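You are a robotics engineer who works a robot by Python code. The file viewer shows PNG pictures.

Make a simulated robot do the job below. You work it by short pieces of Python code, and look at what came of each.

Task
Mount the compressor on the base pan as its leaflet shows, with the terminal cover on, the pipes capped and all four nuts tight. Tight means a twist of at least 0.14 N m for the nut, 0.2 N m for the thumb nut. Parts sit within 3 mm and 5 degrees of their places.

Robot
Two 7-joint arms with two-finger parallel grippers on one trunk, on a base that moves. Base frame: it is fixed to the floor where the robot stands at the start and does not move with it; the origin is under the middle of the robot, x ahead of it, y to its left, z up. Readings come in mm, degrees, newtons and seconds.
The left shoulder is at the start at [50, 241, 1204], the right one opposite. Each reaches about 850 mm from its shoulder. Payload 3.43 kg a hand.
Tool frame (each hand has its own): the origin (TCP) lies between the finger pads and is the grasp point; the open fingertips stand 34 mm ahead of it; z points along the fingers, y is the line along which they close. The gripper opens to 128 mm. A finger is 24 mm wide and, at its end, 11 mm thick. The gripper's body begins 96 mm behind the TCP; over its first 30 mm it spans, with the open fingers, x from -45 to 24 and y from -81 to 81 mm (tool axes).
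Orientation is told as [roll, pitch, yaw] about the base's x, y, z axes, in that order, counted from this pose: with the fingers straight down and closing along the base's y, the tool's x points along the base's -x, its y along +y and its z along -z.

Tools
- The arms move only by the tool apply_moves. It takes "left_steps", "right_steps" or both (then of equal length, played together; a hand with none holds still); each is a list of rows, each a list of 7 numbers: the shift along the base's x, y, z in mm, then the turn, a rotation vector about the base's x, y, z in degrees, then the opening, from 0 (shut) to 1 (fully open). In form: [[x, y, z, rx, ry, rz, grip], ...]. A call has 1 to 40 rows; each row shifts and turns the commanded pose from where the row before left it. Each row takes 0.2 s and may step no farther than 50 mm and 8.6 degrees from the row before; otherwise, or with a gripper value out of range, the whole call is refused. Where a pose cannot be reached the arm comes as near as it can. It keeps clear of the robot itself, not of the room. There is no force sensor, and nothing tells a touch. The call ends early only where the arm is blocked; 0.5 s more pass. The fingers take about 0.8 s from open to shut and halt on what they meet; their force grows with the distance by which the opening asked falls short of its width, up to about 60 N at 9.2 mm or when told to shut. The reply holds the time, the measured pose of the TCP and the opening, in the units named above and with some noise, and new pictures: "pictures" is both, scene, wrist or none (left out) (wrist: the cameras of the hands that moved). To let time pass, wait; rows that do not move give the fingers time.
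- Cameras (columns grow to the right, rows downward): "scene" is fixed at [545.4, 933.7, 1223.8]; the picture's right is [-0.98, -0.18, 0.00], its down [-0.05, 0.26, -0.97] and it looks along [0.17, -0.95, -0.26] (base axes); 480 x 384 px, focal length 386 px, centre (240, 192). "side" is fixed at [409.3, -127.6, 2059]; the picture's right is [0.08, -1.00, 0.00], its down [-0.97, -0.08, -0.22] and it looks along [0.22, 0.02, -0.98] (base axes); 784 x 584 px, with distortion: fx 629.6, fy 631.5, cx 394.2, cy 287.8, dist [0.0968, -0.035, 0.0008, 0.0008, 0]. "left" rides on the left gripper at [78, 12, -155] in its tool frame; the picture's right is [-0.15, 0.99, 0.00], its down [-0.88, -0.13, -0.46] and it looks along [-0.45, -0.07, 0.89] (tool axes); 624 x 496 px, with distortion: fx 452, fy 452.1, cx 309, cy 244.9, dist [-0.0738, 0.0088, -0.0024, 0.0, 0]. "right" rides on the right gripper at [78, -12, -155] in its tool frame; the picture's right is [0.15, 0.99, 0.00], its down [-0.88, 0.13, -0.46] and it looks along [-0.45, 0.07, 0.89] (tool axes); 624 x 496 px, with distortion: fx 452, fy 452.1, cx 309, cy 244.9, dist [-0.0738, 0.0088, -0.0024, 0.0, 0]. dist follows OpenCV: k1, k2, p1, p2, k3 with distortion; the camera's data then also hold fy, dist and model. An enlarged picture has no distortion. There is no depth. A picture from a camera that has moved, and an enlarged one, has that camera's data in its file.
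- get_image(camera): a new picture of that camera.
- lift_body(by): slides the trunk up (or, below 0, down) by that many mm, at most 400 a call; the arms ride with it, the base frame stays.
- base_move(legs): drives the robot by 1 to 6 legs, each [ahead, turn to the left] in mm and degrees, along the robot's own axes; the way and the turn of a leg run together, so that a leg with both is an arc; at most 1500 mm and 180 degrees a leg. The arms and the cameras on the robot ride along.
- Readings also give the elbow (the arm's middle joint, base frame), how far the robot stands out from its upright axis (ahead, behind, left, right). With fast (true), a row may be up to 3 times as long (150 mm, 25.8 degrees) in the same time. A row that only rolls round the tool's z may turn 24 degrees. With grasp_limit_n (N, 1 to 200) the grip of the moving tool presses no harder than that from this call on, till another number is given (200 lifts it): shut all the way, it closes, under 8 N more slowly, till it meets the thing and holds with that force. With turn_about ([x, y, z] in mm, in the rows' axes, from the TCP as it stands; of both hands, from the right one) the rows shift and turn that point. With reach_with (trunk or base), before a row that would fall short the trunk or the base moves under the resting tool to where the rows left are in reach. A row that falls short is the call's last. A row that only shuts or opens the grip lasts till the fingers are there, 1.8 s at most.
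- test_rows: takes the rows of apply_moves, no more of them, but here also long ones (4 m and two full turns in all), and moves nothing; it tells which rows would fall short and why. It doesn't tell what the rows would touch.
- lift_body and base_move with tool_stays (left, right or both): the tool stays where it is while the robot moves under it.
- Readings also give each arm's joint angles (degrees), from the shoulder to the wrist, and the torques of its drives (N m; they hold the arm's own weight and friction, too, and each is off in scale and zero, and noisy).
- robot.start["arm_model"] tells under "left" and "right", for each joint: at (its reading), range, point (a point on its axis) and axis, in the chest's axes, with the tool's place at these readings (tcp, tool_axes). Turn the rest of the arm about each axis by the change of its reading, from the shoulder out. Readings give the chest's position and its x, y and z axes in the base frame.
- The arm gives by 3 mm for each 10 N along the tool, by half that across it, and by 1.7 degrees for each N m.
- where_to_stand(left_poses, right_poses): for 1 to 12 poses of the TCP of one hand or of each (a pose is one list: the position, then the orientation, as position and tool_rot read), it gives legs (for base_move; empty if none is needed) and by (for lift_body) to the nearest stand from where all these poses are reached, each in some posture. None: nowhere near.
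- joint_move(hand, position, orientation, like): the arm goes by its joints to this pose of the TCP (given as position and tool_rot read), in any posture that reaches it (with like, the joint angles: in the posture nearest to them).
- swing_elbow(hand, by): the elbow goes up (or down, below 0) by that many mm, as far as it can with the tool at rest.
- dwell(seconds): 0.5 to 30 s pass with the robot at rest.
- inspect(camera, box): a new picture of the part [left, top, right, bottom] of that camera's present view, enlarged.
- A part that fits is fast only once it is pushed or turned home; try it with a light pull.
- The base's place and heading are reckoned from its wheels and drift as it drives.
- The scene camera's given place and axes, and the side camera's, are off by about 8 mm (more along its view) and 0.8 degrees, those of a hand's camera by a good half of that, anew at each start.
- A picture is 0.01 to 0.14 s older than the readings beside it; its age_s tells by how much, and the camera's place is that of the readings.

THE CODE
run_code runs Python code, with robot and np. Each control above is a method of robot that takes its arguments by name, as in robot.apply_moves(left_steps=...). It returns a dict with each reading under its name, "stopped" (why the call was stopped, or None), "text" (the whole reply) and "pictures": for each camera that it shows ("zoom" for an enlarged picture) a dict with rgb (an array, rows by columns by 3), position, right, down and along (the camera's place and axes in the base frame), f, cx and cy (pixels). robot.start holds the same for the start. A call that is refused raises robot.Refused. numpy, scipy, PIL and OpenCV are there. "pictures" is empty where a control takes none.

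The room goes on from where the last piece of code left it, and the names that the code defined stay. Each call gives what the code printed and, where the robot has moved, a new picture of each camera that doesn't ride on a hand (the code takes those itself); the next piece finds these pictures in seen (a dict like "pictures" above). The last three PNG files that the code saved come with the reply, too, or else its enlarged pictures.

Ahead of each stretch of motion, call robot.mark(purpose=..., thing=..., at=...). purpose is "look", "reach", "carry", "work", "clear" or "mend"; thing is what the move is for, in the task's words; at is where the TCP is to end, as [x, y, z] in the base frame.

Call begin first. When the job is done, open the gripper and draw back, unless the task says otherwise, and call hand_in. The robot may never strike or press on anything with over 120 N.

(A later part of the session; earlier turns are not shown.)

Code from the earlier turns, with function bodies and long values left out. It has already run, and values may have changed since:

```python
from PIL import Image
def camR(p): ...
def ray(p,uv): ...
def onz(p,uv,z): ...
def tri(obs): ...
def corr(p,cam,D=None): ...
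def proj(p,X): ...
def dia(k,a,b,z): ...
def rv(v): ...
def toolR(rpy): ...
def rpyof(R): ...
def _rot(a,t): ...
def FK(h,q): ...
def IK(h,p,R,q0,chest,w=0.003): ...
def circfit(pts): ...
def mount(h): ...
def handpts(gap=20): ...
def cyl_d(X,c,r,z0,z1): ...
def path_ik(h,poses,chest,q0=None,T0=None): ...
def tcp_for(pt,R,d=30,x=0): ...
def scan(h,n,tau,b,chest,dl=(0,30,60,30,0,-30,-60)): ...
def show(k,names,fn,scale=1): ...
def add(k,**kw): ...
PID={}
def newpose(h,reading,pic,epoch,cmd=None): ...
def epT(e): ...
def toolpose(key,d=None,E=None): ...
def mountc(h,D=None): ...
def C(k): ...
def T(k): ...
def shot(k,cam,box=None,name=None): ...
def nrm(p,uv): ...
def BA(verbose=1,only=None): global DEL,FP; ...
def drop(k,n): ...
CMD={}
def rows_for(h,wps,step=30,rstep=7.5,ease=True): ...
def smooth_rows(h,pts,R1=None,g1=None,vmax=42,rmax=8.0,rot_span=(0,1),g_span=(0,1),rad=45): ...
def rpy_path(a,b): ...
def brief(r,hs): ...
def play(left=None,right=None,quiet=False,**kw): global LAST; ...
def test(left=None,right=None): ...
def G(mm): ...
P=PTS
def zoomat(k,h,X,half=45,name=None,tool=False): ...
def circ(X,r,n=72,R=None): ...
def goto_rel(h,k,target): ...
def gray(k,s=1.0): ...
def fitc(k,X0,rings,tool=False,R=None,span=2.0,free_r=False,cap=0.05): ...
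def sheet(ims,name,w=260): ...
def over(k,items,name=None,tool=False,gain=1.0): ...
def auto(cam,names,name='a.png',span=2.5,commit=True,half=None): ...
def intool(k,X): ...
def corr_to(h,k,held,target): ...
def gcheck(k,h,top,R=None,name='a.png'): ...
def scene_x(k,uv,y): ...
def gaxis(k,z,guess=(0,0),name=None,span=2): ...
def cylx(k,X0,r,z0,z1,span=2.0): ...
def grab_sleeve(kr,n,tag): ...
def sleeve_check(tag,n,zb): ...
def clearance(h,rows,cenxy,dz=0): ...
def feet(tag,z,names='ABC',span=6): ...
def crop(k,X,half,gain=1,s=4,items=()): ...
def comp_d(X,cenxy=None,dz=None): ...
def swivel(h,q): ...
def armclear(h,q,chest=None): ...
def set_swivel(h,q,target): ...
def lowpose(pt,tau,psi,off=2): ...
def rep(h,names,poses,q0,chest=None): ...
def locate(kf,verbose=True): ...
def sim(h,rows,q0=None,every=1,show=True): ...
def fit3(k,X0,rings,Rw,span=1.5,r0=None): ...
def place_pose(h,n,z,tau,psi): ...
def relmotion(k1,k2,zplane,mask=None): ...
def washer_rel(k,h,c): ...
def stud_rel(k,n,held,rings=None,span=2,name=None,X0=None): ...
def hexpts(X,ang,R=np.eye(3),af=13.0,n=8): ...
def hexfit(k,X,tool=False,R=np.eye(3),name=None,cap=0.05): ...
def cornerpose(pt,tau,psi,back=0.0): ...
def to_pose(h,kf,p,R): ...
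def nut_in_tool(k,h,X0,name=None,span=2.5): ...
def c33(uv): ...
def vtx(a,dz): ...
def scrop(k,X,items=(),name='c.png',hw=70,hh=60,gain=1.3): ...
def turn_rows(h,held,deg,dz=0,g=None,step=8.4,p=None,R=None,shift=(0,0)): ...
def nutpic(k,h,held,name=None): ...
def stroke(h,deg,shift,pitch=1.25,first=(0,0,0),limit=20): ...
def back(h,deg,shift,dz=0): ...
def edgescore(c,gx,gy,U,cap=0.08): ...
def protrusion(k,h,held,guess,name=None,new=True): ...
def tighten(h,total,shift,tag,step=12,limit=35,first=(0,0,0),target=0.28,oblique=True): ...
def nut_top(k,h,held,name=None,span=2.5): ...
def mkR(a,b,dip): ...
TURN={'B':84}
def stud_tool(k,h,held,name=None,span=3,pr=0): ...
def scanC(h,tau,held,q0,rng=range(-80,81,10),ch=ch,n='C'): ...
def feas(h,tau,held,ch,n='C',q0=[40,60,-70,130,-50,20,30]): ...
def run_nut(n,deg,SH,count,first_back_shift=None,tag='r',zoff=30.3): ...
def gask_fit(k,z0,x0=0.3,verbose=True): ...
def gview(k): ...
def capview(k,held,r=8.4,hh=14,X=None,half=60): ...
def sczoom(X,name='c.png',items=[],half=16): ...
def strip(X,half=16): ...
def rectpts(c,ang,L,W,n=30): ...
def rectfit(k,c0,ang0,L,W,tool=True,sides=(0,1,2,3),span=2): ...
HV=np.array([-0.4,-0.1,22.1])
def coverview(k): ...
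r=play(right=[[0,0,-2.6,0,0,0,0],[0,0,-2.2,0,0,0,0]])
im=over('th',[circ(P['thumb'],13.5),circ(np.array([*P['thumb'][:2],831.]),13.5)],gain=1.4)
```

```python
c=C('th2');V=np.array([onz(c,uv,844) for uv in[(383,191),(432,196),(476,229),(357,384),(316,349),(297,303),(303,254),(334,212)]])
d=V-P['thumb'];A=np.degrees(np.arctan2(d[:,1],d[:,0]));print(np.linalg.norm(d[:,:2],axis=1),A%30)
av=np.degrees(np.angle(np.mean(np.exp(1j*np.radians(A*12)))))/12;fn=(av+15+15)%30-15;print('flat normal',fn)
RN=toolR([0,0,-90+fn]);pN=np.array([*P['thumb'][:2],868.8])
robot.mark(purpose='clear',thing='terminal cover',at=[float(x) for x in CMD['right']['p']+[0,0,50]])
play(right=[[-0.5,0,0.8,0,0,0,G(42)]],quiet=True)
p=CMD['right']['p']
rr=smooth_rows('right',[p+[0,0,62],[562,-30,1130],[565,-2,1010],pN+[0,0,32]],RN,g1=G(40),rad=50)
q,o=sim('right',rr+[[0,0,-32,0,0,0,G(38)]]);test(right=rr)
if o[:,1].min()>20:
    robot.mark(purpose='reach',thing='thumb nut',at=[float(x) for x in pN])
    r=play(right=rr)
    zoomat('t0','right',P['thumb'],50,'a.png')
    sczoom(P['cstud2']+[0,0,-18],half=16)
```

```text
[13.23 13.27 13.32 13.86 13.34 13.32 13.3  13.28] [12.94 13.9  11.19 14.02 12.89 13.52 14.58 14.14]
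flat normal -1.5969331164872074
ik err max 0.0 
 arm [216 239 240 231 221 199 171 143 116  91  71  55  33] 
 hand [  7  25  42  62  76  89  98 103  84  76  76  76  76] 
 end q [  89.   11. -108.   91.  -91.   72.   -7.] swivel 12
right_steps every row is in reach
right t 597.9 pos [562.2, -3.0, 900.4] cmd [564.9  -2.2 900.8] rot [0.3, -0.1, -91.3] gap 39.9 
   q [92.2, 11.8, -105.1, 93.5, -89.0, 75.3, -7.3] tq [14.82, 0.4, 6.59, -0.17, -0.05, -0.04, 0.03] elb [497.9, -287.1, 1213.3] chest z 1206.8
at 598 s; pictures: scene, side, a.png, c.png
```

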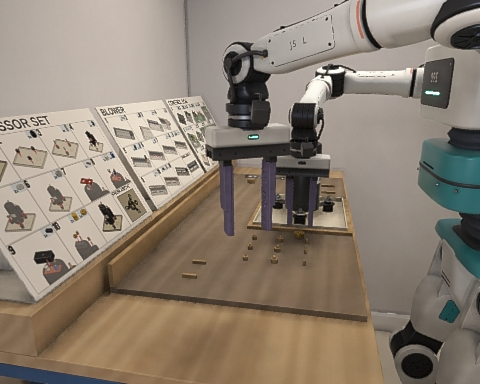

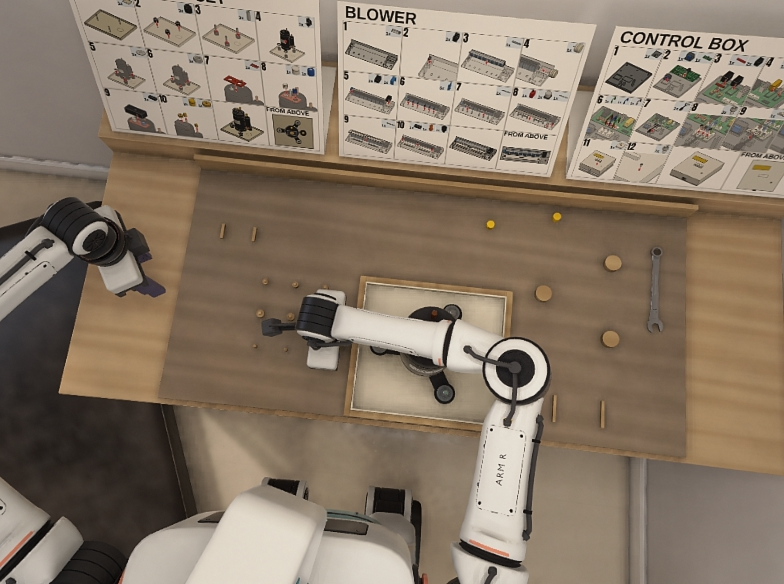

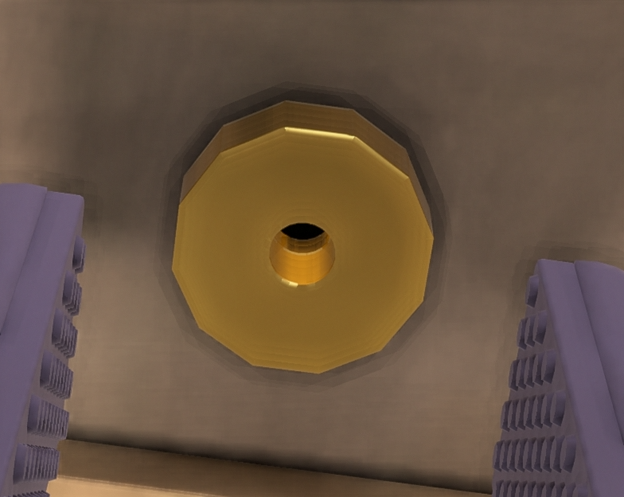

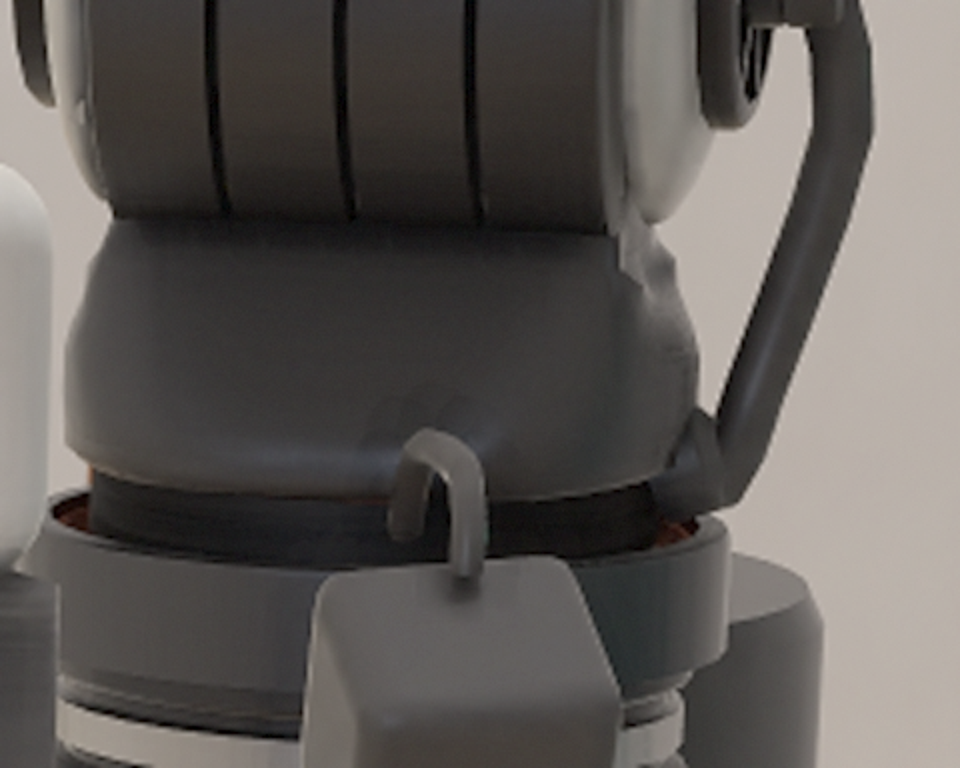

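```python
c=C('t0');uv=[(285,128),(354,137),(409,177),(433,237),(424,300),(381,352),(319,373),(251,365),(199,327),(173,269),(179,206),(222,156)]
V=np.array([onz(c,u,844) for u in uv]);Xn=V.mean(0);d=V-Xn;A=np.degrees(np.arctan2(d[:,1],d[:,0]));rN=np.linalg.norm(d[:,:2],axis=1).mean()
av=np.degrees(np.angle(np.mean(np.exp(1j*np.radians(A*12)))))/12;fn=(av+15+15)%30-15;pa,Ra=toolpose(PID['t0']);print(Xn,rN,fn,pa,rpyof(Ra))
dpsi=(-90+fn)-rpyof(Ra)[2]
tg=CMD['right']['p']+np.r_[(Xn-pa)[:2],0];tg[2]=869.0
r=play(right=rows_for('right',[(tg+[0,0,10],rv([0,0,dpsi])@CMD['right']['R'],G(38),14),(tg,None,G(35),6)]))
def polypts(X,ang,r,n=12,m=10):
    a=np.radians(ang+15+30*np.arange(n+1));Vv=np.array(X)+r*np.c_[np.cos(a),np.sin(a),0*a];t=np.linspace(.12,.88,m)[:,None]
    return np.array([Vv[i]+(Vv[i+1]-Vv[i])*t for i in range(n)])
def thumbfit(k,H0,new=True,span=2,name=None,aspan=15):
    if new: zoomat(k,'right',H0+[2,0,4],50,tool=True)
    cc=T(k);g=gray(k,1.0);gy,gx=np.gradient(g,axis=(0,1));b=np.zeros(3)
    for sp,sa in((span,aspan),(span/4,aspan/4),(span/16,aspan/16)):
        gs=np.linspace(-sp,sp,9)
        m=max((edgescore(cc,gx,gy,polypts(H0+[b[0]+x,b[1]+y,0],b[2]+a,rN)),x,y,a) for x in gs for y in gs for a in np.linspace(-sa,sa,9));b=b+m[1:]
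    Hn=H0+[b[0],b[1],0]
    if name: over(k,[polypts(Hn,b[2],rN).reshape(-1,3),circ(Hn,3.3)],name,tool=True,gain=1.2)
    return Hn,b[2]
zoomat('t1','right',Xn,50);p_,R_=toolpose(PID['t1']);zt=(p_[2]*2+r['right_position'][2])/3-844
print(thumbfit('t1',np.array([0,0,zt]),new=False,name='a.png'))
```

```text
[564.    -2.77 844.  ] 13.439574910525595 -1.0048738841223184 [563.32  -3.13 900.36] [  0.18  -0.06 -91.42]
right t 599.1 pos [564.1, -2.0, 868.8] cmd [565.5  -1.9 869. ] rot [0.2, -0.2, -90.8] gap 37.0 
   q [89.0, 10.9, -107.2, 91.6, -91.8, 72.8, -8.0] tq [13.99, -0.08, 6.46, -0.07, -0.04, -0.06, 0.04] elb [499.2, -279.5, 1195.2] chest z 1206.8
(array([ 0.66,  0.53, 24.67]), np.float64(0.46875))
at 599 s; pictures: scene, side, a.png
```

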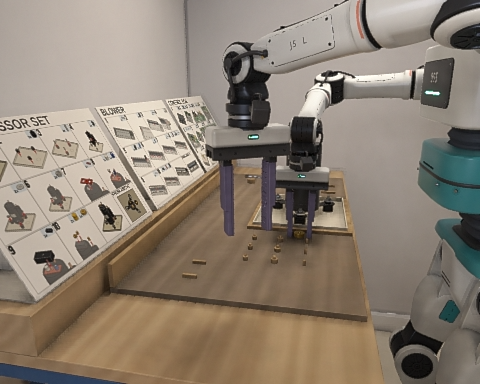

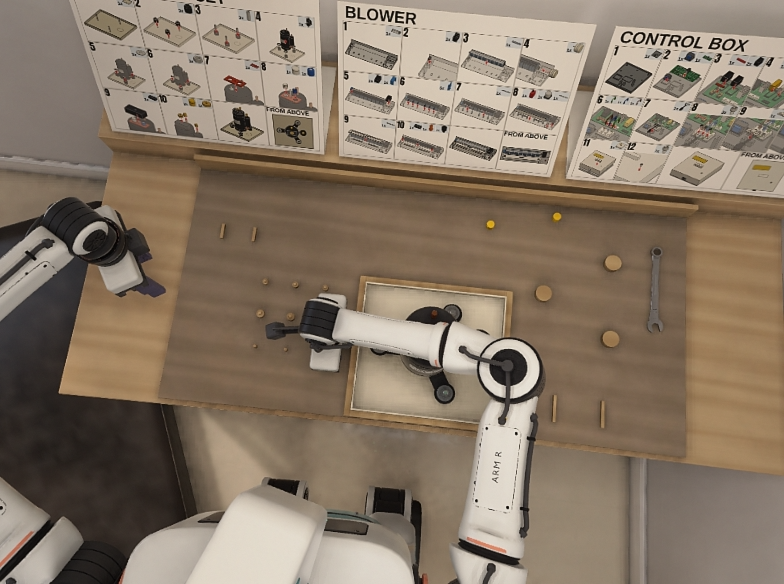

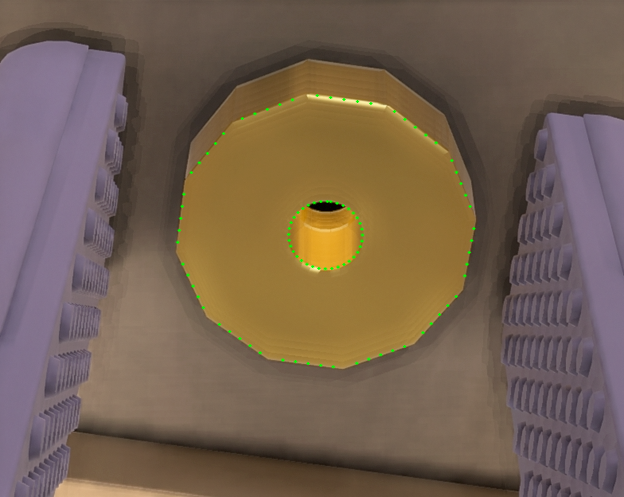

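```python
r=play(right=[[0.5,0.6,0,0,0,0,G(32)],[0]*7],grasp_limit_n=20)
HN,aN=thumbfit('t2',np.array([0,0,zt]),aspan=4);print(HN,aN)
RT=toolR([0,0,-91]);pT=np.array([554.3,-174.3,1087.3+6+13])-RT@HN;p=CMD['right']['p']
rr=smooth_rows('right',[p+[0,0,140],[560,-60,1150],pT+[0,12,22],pT],RT,rad=70)
q,o=sim('right',rr);test(right=rr)
robot.mark(purpose='carry',thing='thumb nut',at=[float(x) for x in pT+[0,0,-16]])
r=play(right=rr)
def thumbview(k):
    Hn,an=thumbfit(k,HN,span=1,aspan=4);p_,R_=toolpose(PID[k]);w=p_+R_@Hn;print('held',Hn,an,w)
    zoomat(k+'p','right',P['pipe12'],42)
    Xp=fitc(k+'p',np.array([596.4,-176.9,1079.1]),[(0,3.7)],span=2,cap=0.1);S=Xp-[43.02,-1.72,0];S[2]=1087.3;print('stud-held (by pipe)',S-w)
    zoomat(k+'w','right',HN+[8,0,20],90,tool=True)
    Xv,av=rectfit(k+'w',[553.3,-175.1,1073],88,71.2,35.3,tool=False,sides=(0,2,3));print('cover centre - held',Xv-w,av)
    over(k+'w',[rectpts(Xv,av,71.2,35.3).reshape(-1,3),circ(w,3.3),circ(S,2.1)],'a.png',gain=1.4)
    sczoom(P['cstud2']+[0,0,-3],half=16)
thumbview('t3')
```

```text
right t 600.5 pos [563.8, -1.4, 868.5] cmd [566.   -1.3 869. ] rot [0.2, -0.2, -90.8] gap 25.8 
   q [88.9, 10.6, -107.1, 91.3, -91.7, 72.9, -8.1] tq [14.38, -0.44, 6.46, -0.08, 0.0, -0.03, 0.01] elb [499.5, -278.8, 1193.7] chest z 1206.8
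[-0.41  0.03 24.67] -1.125
ik err max 0.0 
 arm [ 47  67  90 117 145 172 199 223 237 242 242 232] 
 hand [77 77 77 83 98 87 74 70 67 41 25 10] 
 end q [113.  42. -89. 105. -69. 101. -23.] swivel 3
right_steps every row is in reach
right t 603.3 pos [550.7, -174.9, 1131.7] cmd [ 554.3 -173.9 1131. ] rot [0.2, -0.1, -90.8] gap 25.4 
   q [113.4, 42.1, -89.1, 106.0, -68.7, 100.9, -23.2] tq [12.54, -2.08, 5.96, -2.72, 0.06, 0.09, 0.03] elb [415.3, -437.7, 1303.4] chest z 1207.1
held [-0.39  0.02 24.67] -0.5625 [ 551.82 -175.01 1107.13]
stud-held (by pipe) [  1.08   0.1  -19.83]
cover centre - held [  0.39   1.35 -34.13] 87.0625
at 603 s; pictures: scene, side, a.png, c.png
```

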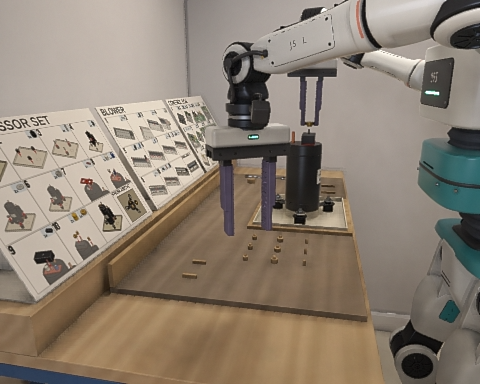

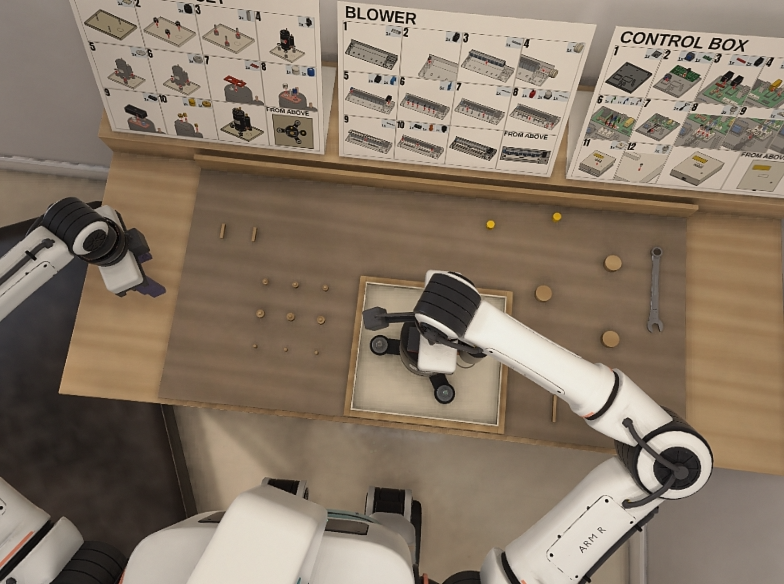

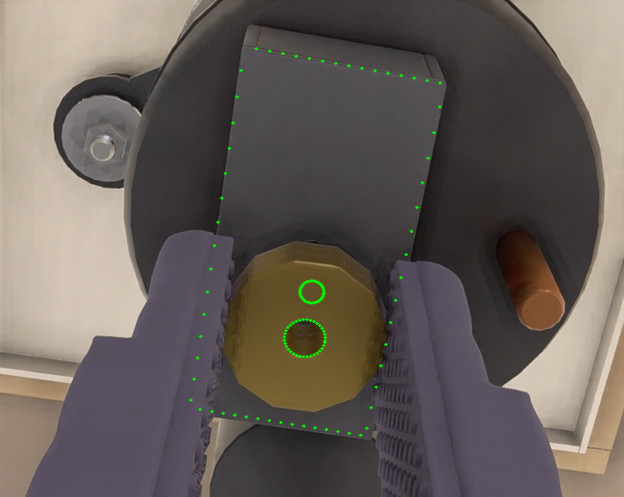

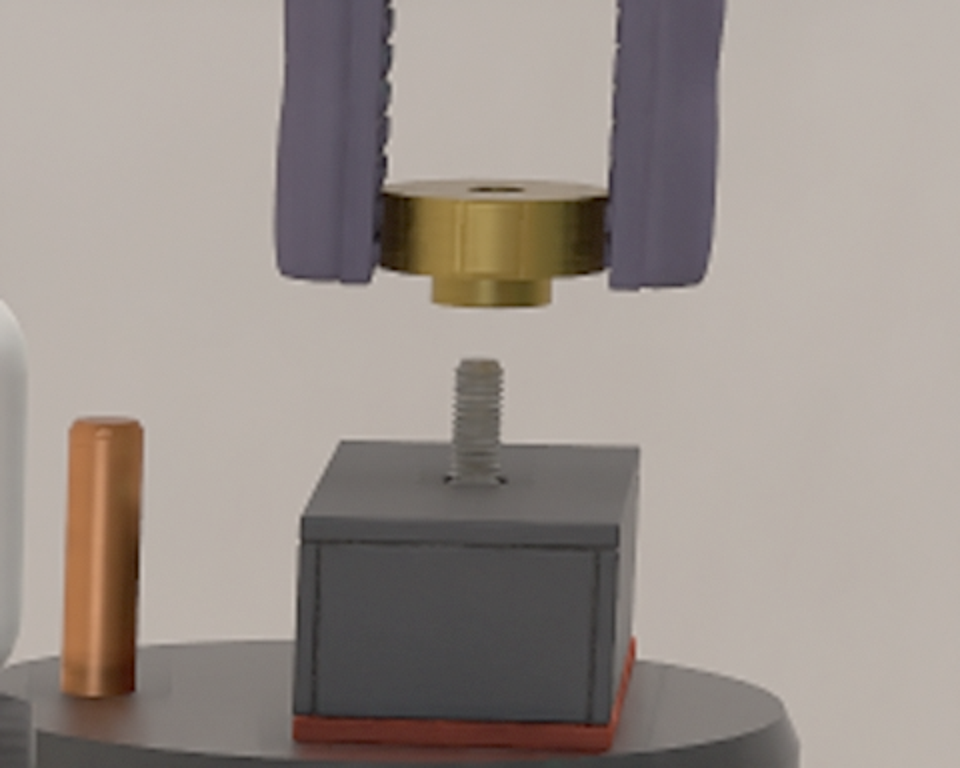

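```python
r=play(right=[[1.1,0.25,-2.5,0,0,0,0],[0,0,-2.7,0,0,0,0]])
thumbview('t4')
```

```text
right t 604.1 pos [552.4, -173.6, 1125.9] cmd [ 555.4 -173.6 1125.8] rot [0.1, -0.2, -90.8] gap 25.4 
   q [112.8, 42.0, -89.4, 106.0, -69.3, 100.4, -23.2] tq [12.19, -1.03, 6.2, -2.06, -0.05, -0.02, 0.01] elb [417.8, -434.2, 1302.1] chest z 1207.1
held [-0.39  0.03 24.67] -0.25 [ 553.56 -173.81 1100.52]
stud-held (by pipe) [ -0.85  -0.37 -13.22]
cover centre - held [ -0.79   0.52 -27.52] 88.125
at 604 s; pictures: scene, side, a.png, c.png
```

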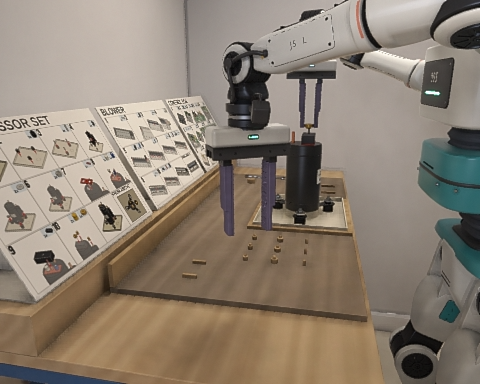

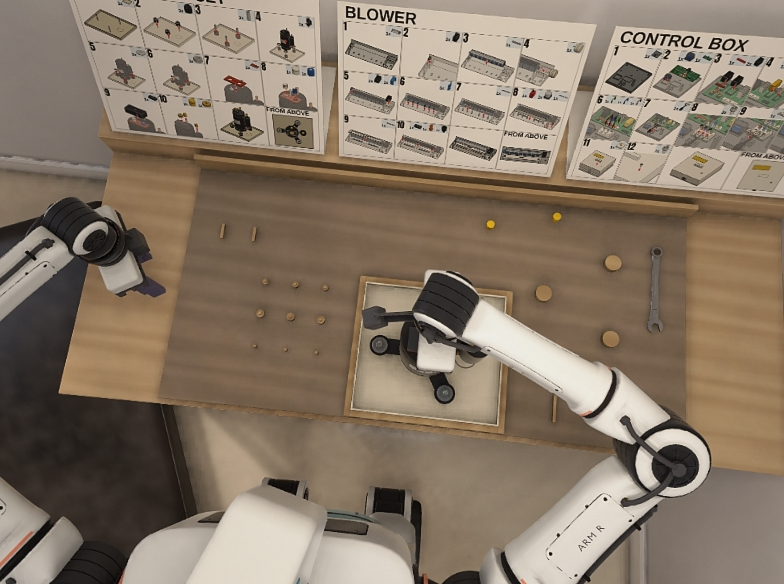

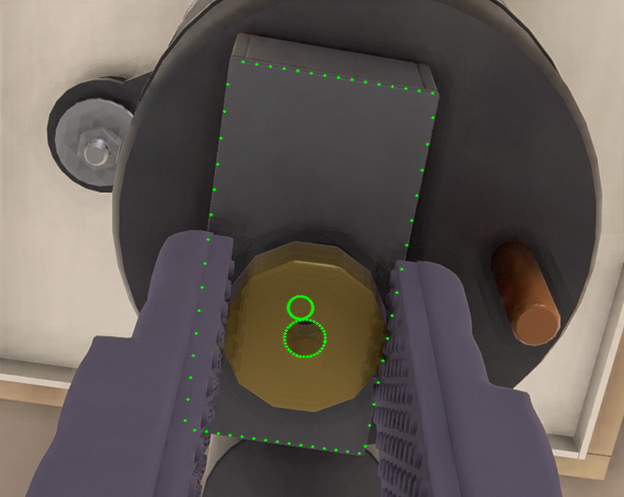

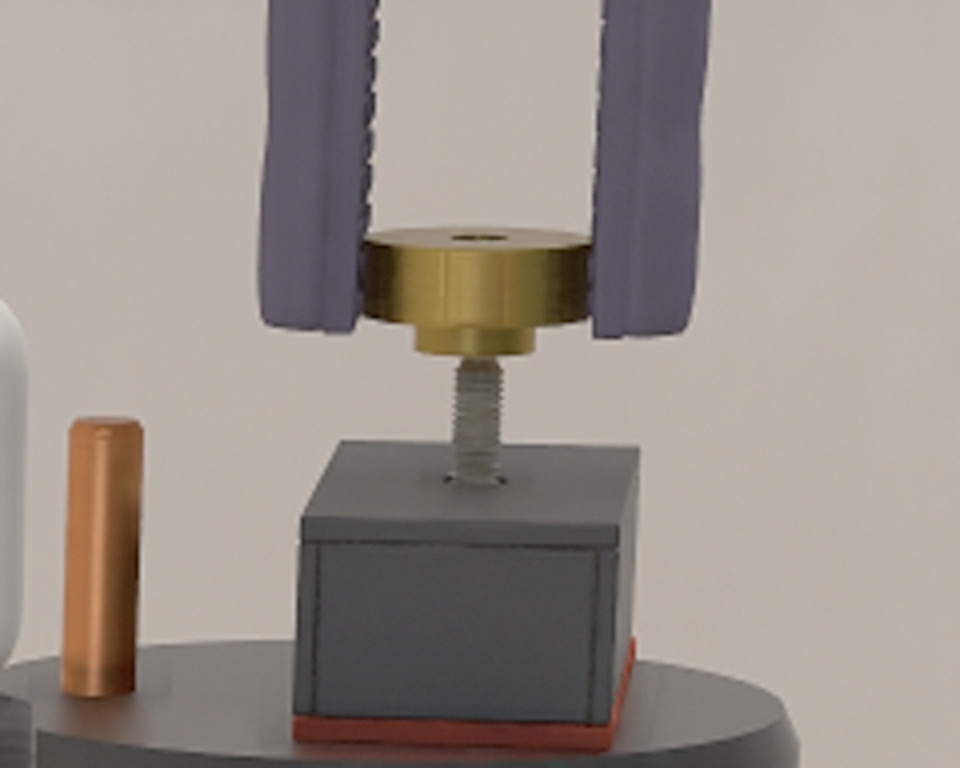

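```python
r=play(right=[[-0.6,-0.6,-0.6,0,0,0,0],[0,0,-2,0,0,0,0],[0,0,-3.5,0,0,0,0]])
thumbview('t5')
```

```text
right t 605.1 pos [553.6, -174.5, 1120.5] cmd [ 554.8 -174.2 1119.7] rot [0.2, -0.3, -90.8] gap 25.4 
   q [112.2, 42.2, -89.6, 106.6, -69.9, 99.9, -23.0] tq [11.66, -1.19, 6.06, -1.78, -0.09, -0.13, -0.03] elb [413.9, -434.2, 1296.5] chest z 1207.1
held [-0.39  0.03 24.67] -0.25 [ 553.5  -174.8  1096.04]
stud-held (by pipe) [-0.4  -0.58 -8.74]
cover centre - held [ -1.14   1.17 -23.04] 87.875
at 605 s; pictures: scene, side, a.png, c.png
```

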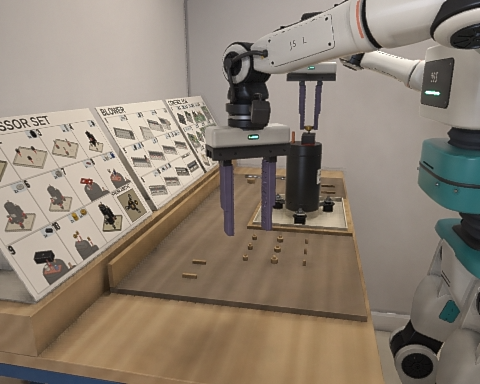

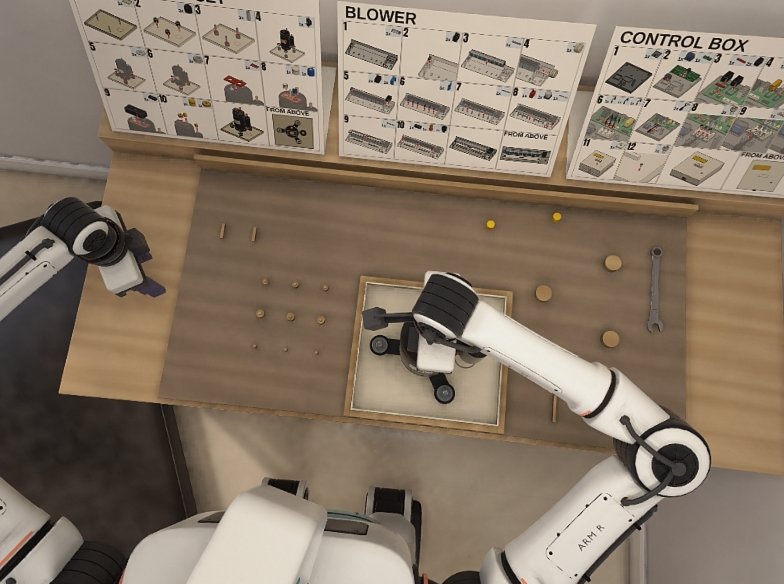

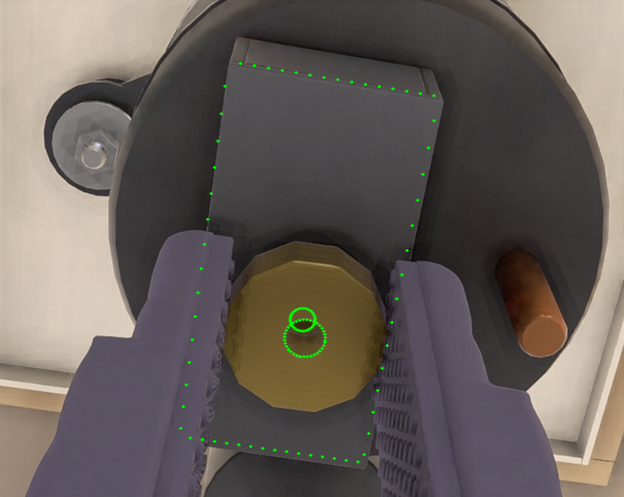

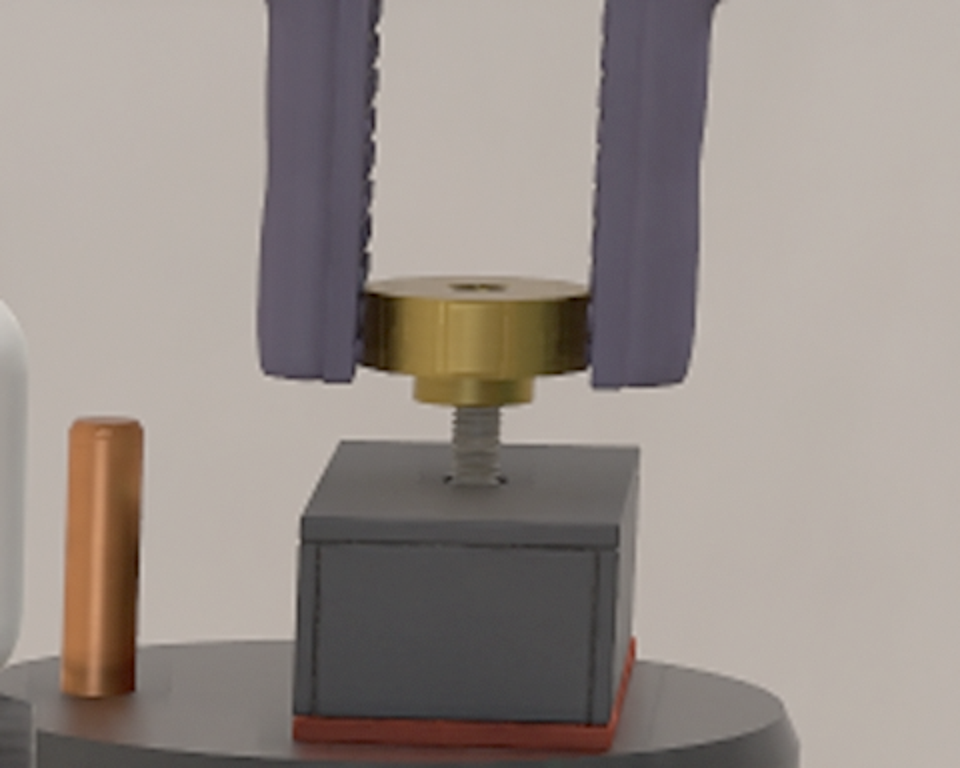

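```python
Xs_=P['cstud2']+[0,0,-3]
def tstrip(): return strip(Xs_)[110:260,150:330]
r=play(right=[[-0.4,-0.3,-2,0,0,0,0],[0,0,-2,0,0,0,0]]);ims=[tstrip()]
if r['right_joint torques'][0]>11.0:
    r=play(right=[[0,0,-2.5,0,0,0,0]]);ims.append(tstrip())
Image.fromarray(np.hstack(ims)).resize((540*len(ims),450),Image.BICUBIC).save('c.png')
print(r['text'].split('\n')[13])
```

```text
right t 605.8 pos [552.7, -174.2, 1115.0] cmd [ 554.4 -174.5 1115.7] rot [0.2, -0.2, -90.8] gap 25.4 
   q [111.8, 42.4, -89.8, 107.0, -70.4, 99.5, -23.0] tq [12.29, -1.14, 6.07, -2.15, -0.04, -0.11, 0.01] elb [416.1, -437.0, 1296.3] chest z 1207.1
right t 606.2 pos [552.4, -174.5, 1114.6] cmd [ 554.4 -174.5 1113.2] rot [0.2, -0.2, -90.8] gap 25.7 
   q [111.6, 42.5, -89.8, 107.2, -70.5, 99.3, -22.9] tq [10.66, -1.38, 5.56, -1.79, -0.16, -0.33, 0.01] elb [416.7, -436.5, 1297.5] chest z 1207.2
right joints allow a turn about the tool's z of: [220.0, -150.0]
at 606 s; pictures: scene, side, c.png
```

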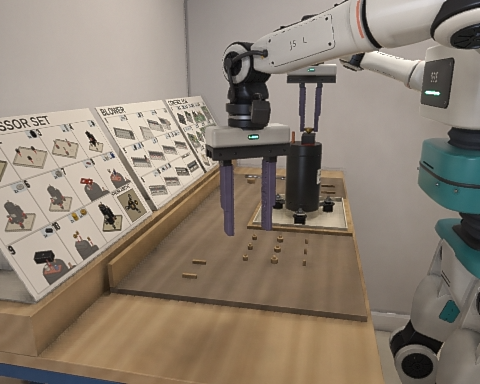

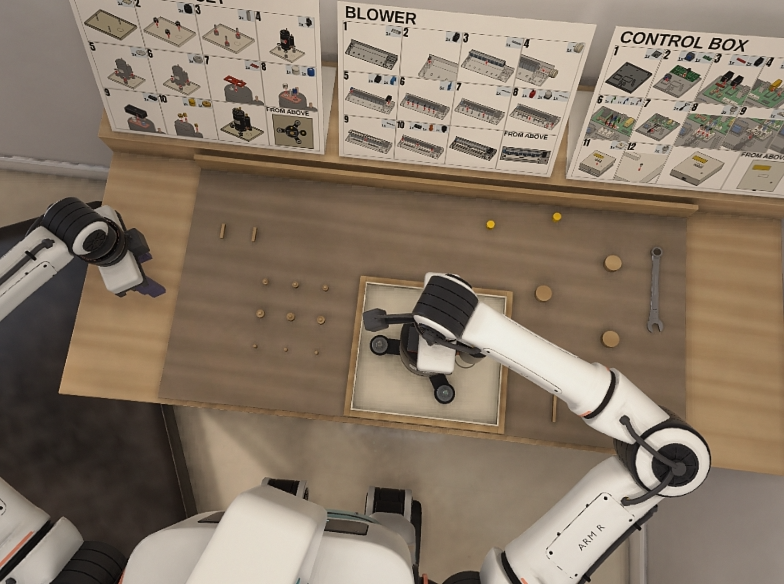

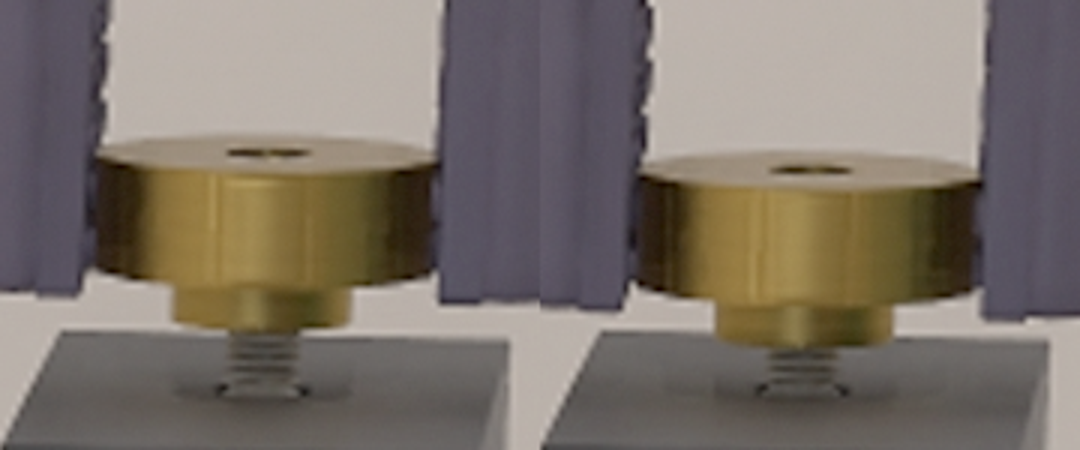

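```python
def roll(deg,g,step=22.5):
    n=int(np.ceil(abs(deg)/step));return [[0,0,0,0,0,deg/n,g]]*n
rows=[[0,0,-0.4,0,0,0,0]]+roll(-180,0)
test(right=rows);test(right=rows+roll(330,G(34)))
robot.mark(purpose='work',thing='thumb nut',at=[float(x) for x in CMD['right']['p']+[0,0,-4]])
r=play(right=rows);TURN['T']=180
Hn,an=thumbfit('t6',HN,span=1.5,aspan=8,name='a.png');print(Hn,an)
sczoom(Xs_)
```

```text
right_steps every row is in reach
right_steps every row is in reach
right t 608.6 pos [552.5, -175.0, 1114.1] cmd [ 554.4 -174.5 1112.8] rot [0.1, -0.2, 89.1] gap 25.6 
   q [127.4, 40.7, -109.9, 107.1, -61.7, 87.7, 151.8] tq [10.65, -2.98, 4.92, -2.43, 0.23, -0.12, 0.04] elb [392.8, -429.3, 1354.6] chest z 1206.4
[-0.38  0.03 24.67] -0.25
at 609 s; pictures: scene, side, a.png, c.png
```

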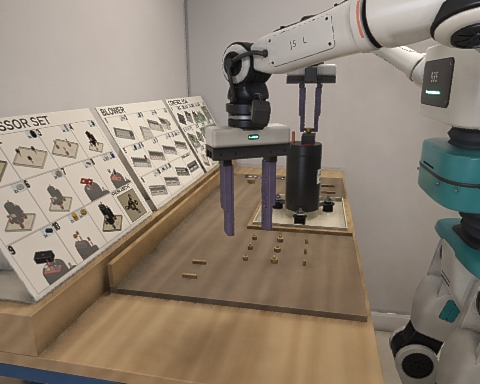

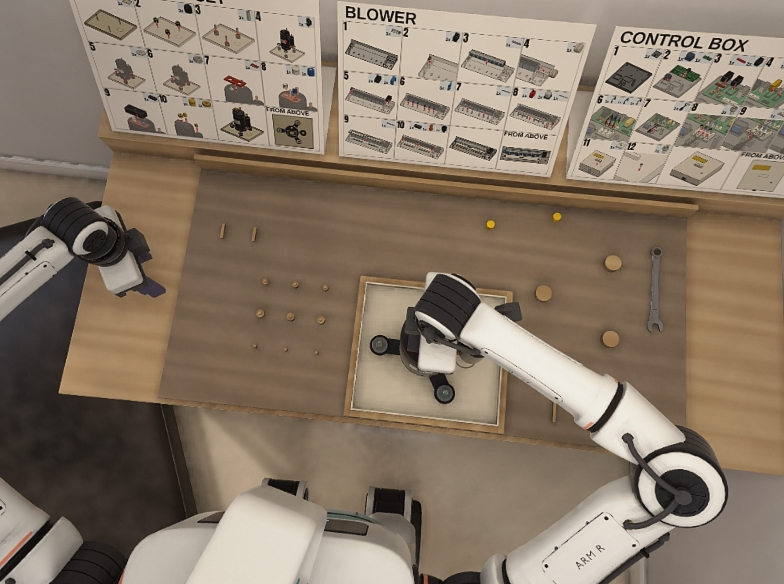

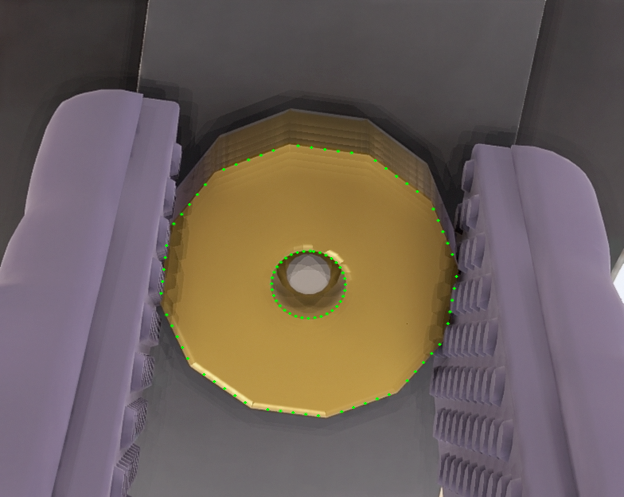

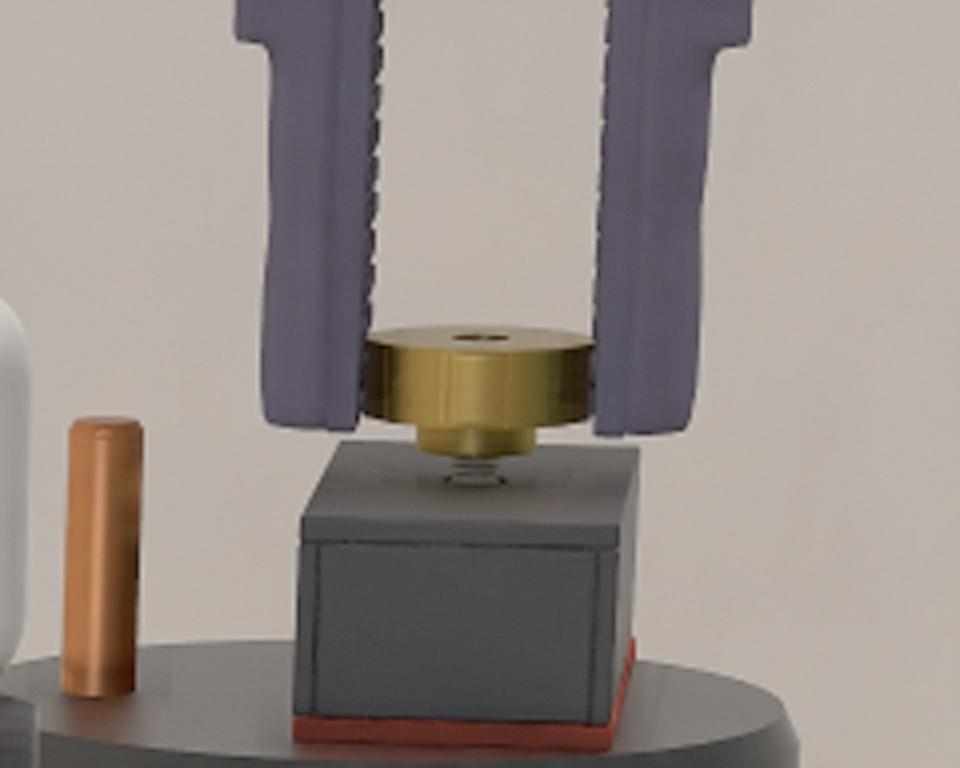

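```python
gT=G(33)
rows=[[0,0,0,0,0,0,gT]]+roll(315,gT);test(right=rows+roll(-330,0))
r=play(right=rows)
p_=np.array(r['right_position']);zt2=p_[2]-(1087.3+3.0-TURN['T']/360)
Hn,an=thumbfit('t7',np.array([0,0,zt2]),span=2.5,name='a.png');print('open',Hn,an,'offset',(CMD['right']['R']@Hn)[:2])
```

```text
right_steps every row is in reach
right t 612.5 pos [552.7, -174.7, 1112.1] cmd [ 554.4 -174.5 1112.8] rot [0.3, 0.1, 44.3] gap 33.7 
   q [105.4, 42.4, -82.7, 107.1, -73.1, 103.2, -156.8] tq [12.0, -0.91, 6.11, -1.53, -0.03, 0.03, 0.02] elb [423.4, -436.3, 1273.2] chest z 1206.3
open [ 0.27 -0.59 22.3 ] 15.703125 offset [ 0.21 -0.61]
at 612 s; pictures: scene, side, a.png
```

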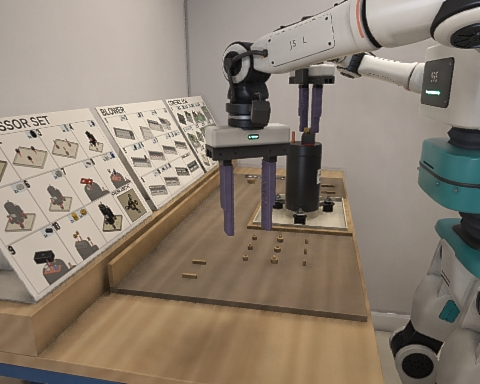

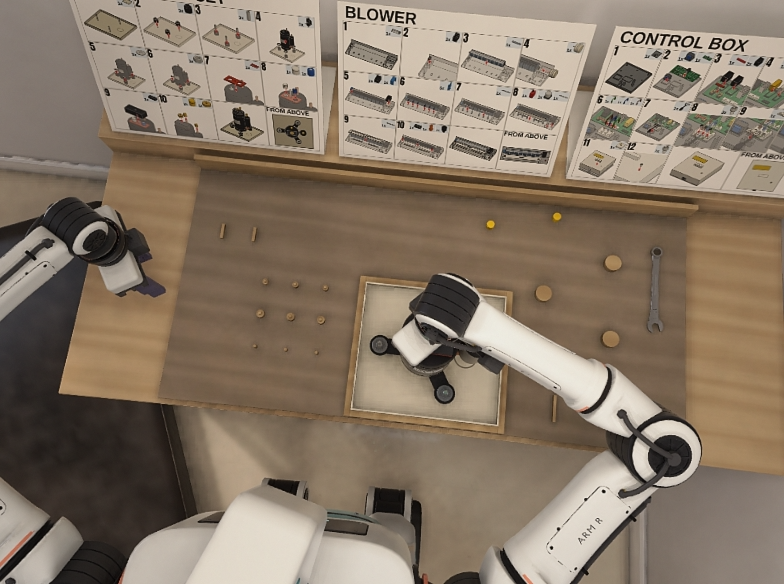

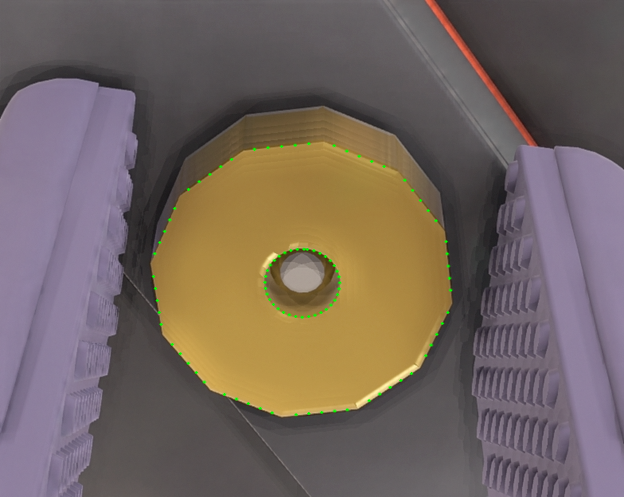

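```python
ims=[]
for i in range(3):
    r=play(right=[[0.1*(i==0),-0.3*(i==0),0,0,0,0,0]]+[[0,0,-0.5,0,0,0,0]]+roll(-330,0,22),grasp_limit_n=20);TURN['T']+=330
    zt2=r['right_position'][2]-(1089.2-TURN['T']/360)
    Hn,an=thumbfit(f't8{i}',np.array([0,0,zt2]),span=2.5);print(TURN['T'],'end',Hn,an)
    ims.append(strip(Xs_)[130:384,120:360])
    if abs(r['right_joint torques'][6])>0.15: break
    r=play(right=[[0,0,0,0,0,0,gT]]+[[0,0,-0.4,0,0,0,gT]]*0+roll(330,gT,22),quiet=True)
    zt2=r['right_position'][2]-(1089.2-TURN['T']/360)
    Hn,an=thumbfit(f't9{i}',np.array([0,0,zt2]),span=2.5);print('  open',Hn,an,r['right_position'],r['right_joint angles'])
Image.fromarray(np.hstack(ims)).resize((480*len(ims),508),Image.BICUBIC).save('c.png')
```

```text
right t 617.1 pos [552.6, -173.8, 1112.4] cmd [ 554.5 -174.8 1112.3] rot [0.2, -0.2, 74.4] gap 25.8 
   q [134.2, 38.4, -118.7, 107.3, -57.3, 82.4, 163.7] tq [11.2, -2.82, 5.62, -3.26, -0.05, -0.04, 0.05] elb [378.5, -423.0, 1375.2] chest z 1205.6
510 end [-0.82  0.08 24.62] 15.0
  open [-0.86  0.47 24.72] -14.296875 [552.8, -176.1, 1112.5] [105.2, 42.8, -82.3, 107.5, -73.4, 103.2, -157.2]
right t 626.1 pos [552.1, -174.8, 1111.6] cmd [ 554.5 -174.8 1111.8] rot [0.3, -0.1, 74.4] gap 26.2 
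   q [134.3, 38.2, -119.2, 107.3, -57.3, 82.2, 163.5] tq [12.29, -1.83, 6.41, -4.16, -0.11, -0.02, -0.08] elb [380.9, -421.1, 1378.7] chest z 1206.3
840 end [-1.13  0.08 24.73] 14.765625
  open [-0.27  0.12 24.63] -15.0 [552.6, -176.8, 1111.5] [105.3, 42.6, -82.3, 107.3, -73.4, 103.4, -156.8]
right t 635.4 pos [551.9, -175.0, 1111.0] cmd [ 554.5 -174.8 1111.3] rot [0.1, -0.1, 74.4] gap 26.3 
   q [133.7, 38.5, -118.4, 107.5, -57.8, 82.5, 164.0] tq [11.75, -1.97, 6.27, -4.12, -0.02, 0.13, -0.11] elb [380.0, -421.7, 1374.6] chest z 1207.0
1170 end [-0.62  0.04 25.05] 14.296875
  open [-0.16  0.16 25.15] 14.0625 [553.1, -174.8, 1111.1] [104.8, 42.5, -82.0, 107.2, -73.6, 103.5, -156.8]
at 640 s; pictures: scene, side, c.png
```

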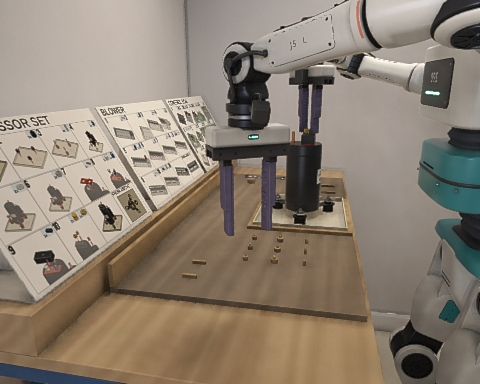

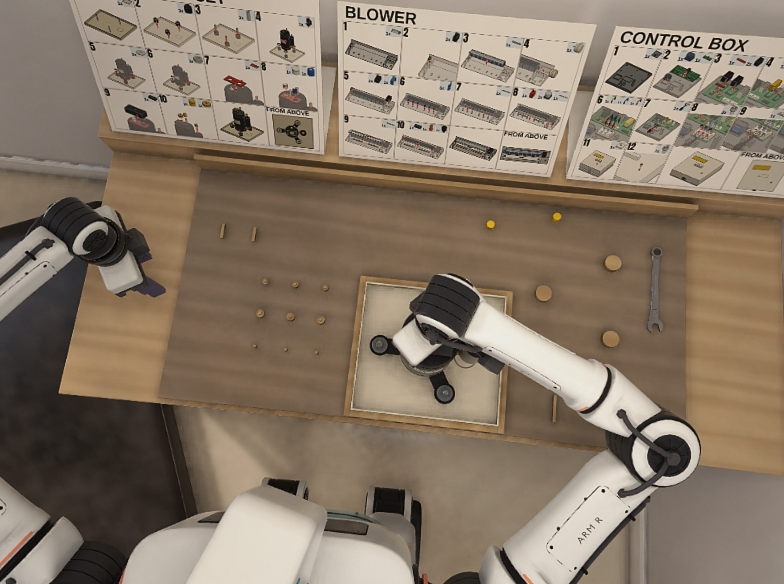

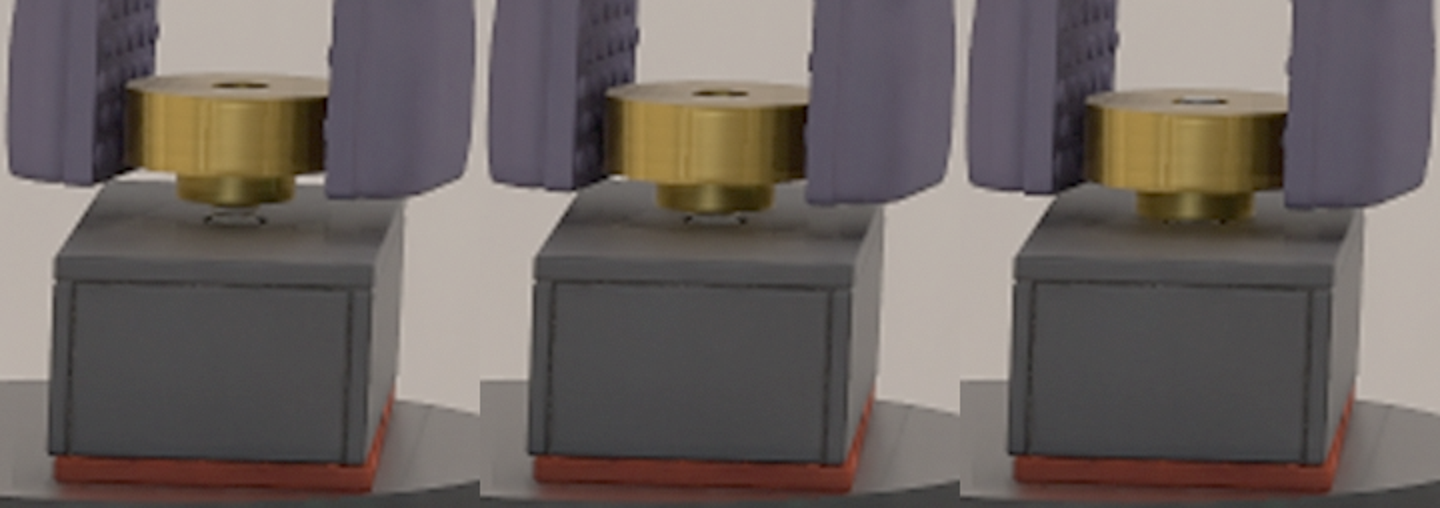

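```python
r=play(right=[[0,0,-0.4,0,0,0,0],[0,0,-0.5,0,0,0,0]]+roll(-220,0,22),grasp_limit_n=35);TURN['T']+=220
done=220;ims=[strip(Xs_)[130:384,120:360]]
while done<330 and abs(r['right_joint torques'][6])<0.36:
    st=15 if abs(r['right_joint torques'][6])<0.12 else 8
    st=min(st,330-done)
    r=play(right=roll(-st,0),quiet=True);done+=st;TURN['T']+=st
    print(TURN['T'],r['right_finger_gap'],r['right_joint torques'][4:],r['right_tool_rot'][2],round(rpyof(CMD['right']['R'])[2],1))
ims.append(strip(Xs_)[130:384,120:360])
Image.fromarray(np.hstack(ims)).resize((480*len(ims),508),Image.BICUBIC).save('c.png')
Hn,an=thumbfit('t10',np.array([0,0,25.]),span=2.5,name='a.png');print(Hn,an)
```

```text
right t 643.0 pos [552.4, -174.3, 1110.9] cmd [ 554.5 -174.8 1110.4] rot [0.4, -0.2, -175.7] gap 25.9 
   q [121.7, 41.5, -103.2, 107.3, -65.3, 91.6, 59.0] tq [12.29, -2.01, 5.94, -3.32, -0.4, -0.44, 0.07] elb [403.8, -429.7, 1329.6] chest z 1208.4
1405 25.9 [-0.5, -0.36, 0.06] 169.3 169.0
1420 25.9 [-0.02, 0.08, 0.06] 154.3 154.0
1435 25.9 [0.0, -0.06, 0.07] 139.1 139.0
1450 25.9 [0.1, 0.02, 0.19] 124.4 124.0
1458 25.9 [-0.24, 0.39, 0.27] 116.7 116.0
1466 25.3 [0.09, -0.05, 0.17] 108.3 108.0
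1474 25.2 [0.1, 0.06, 0.31] 100.6 100.0
1482 25.1 [0.03, 0.18, 0.39] 93.0 92.0
[-0.23  0.08 25.  ] -2.8125
at 648 s; pictures: scene, side, c.png, a.png
```

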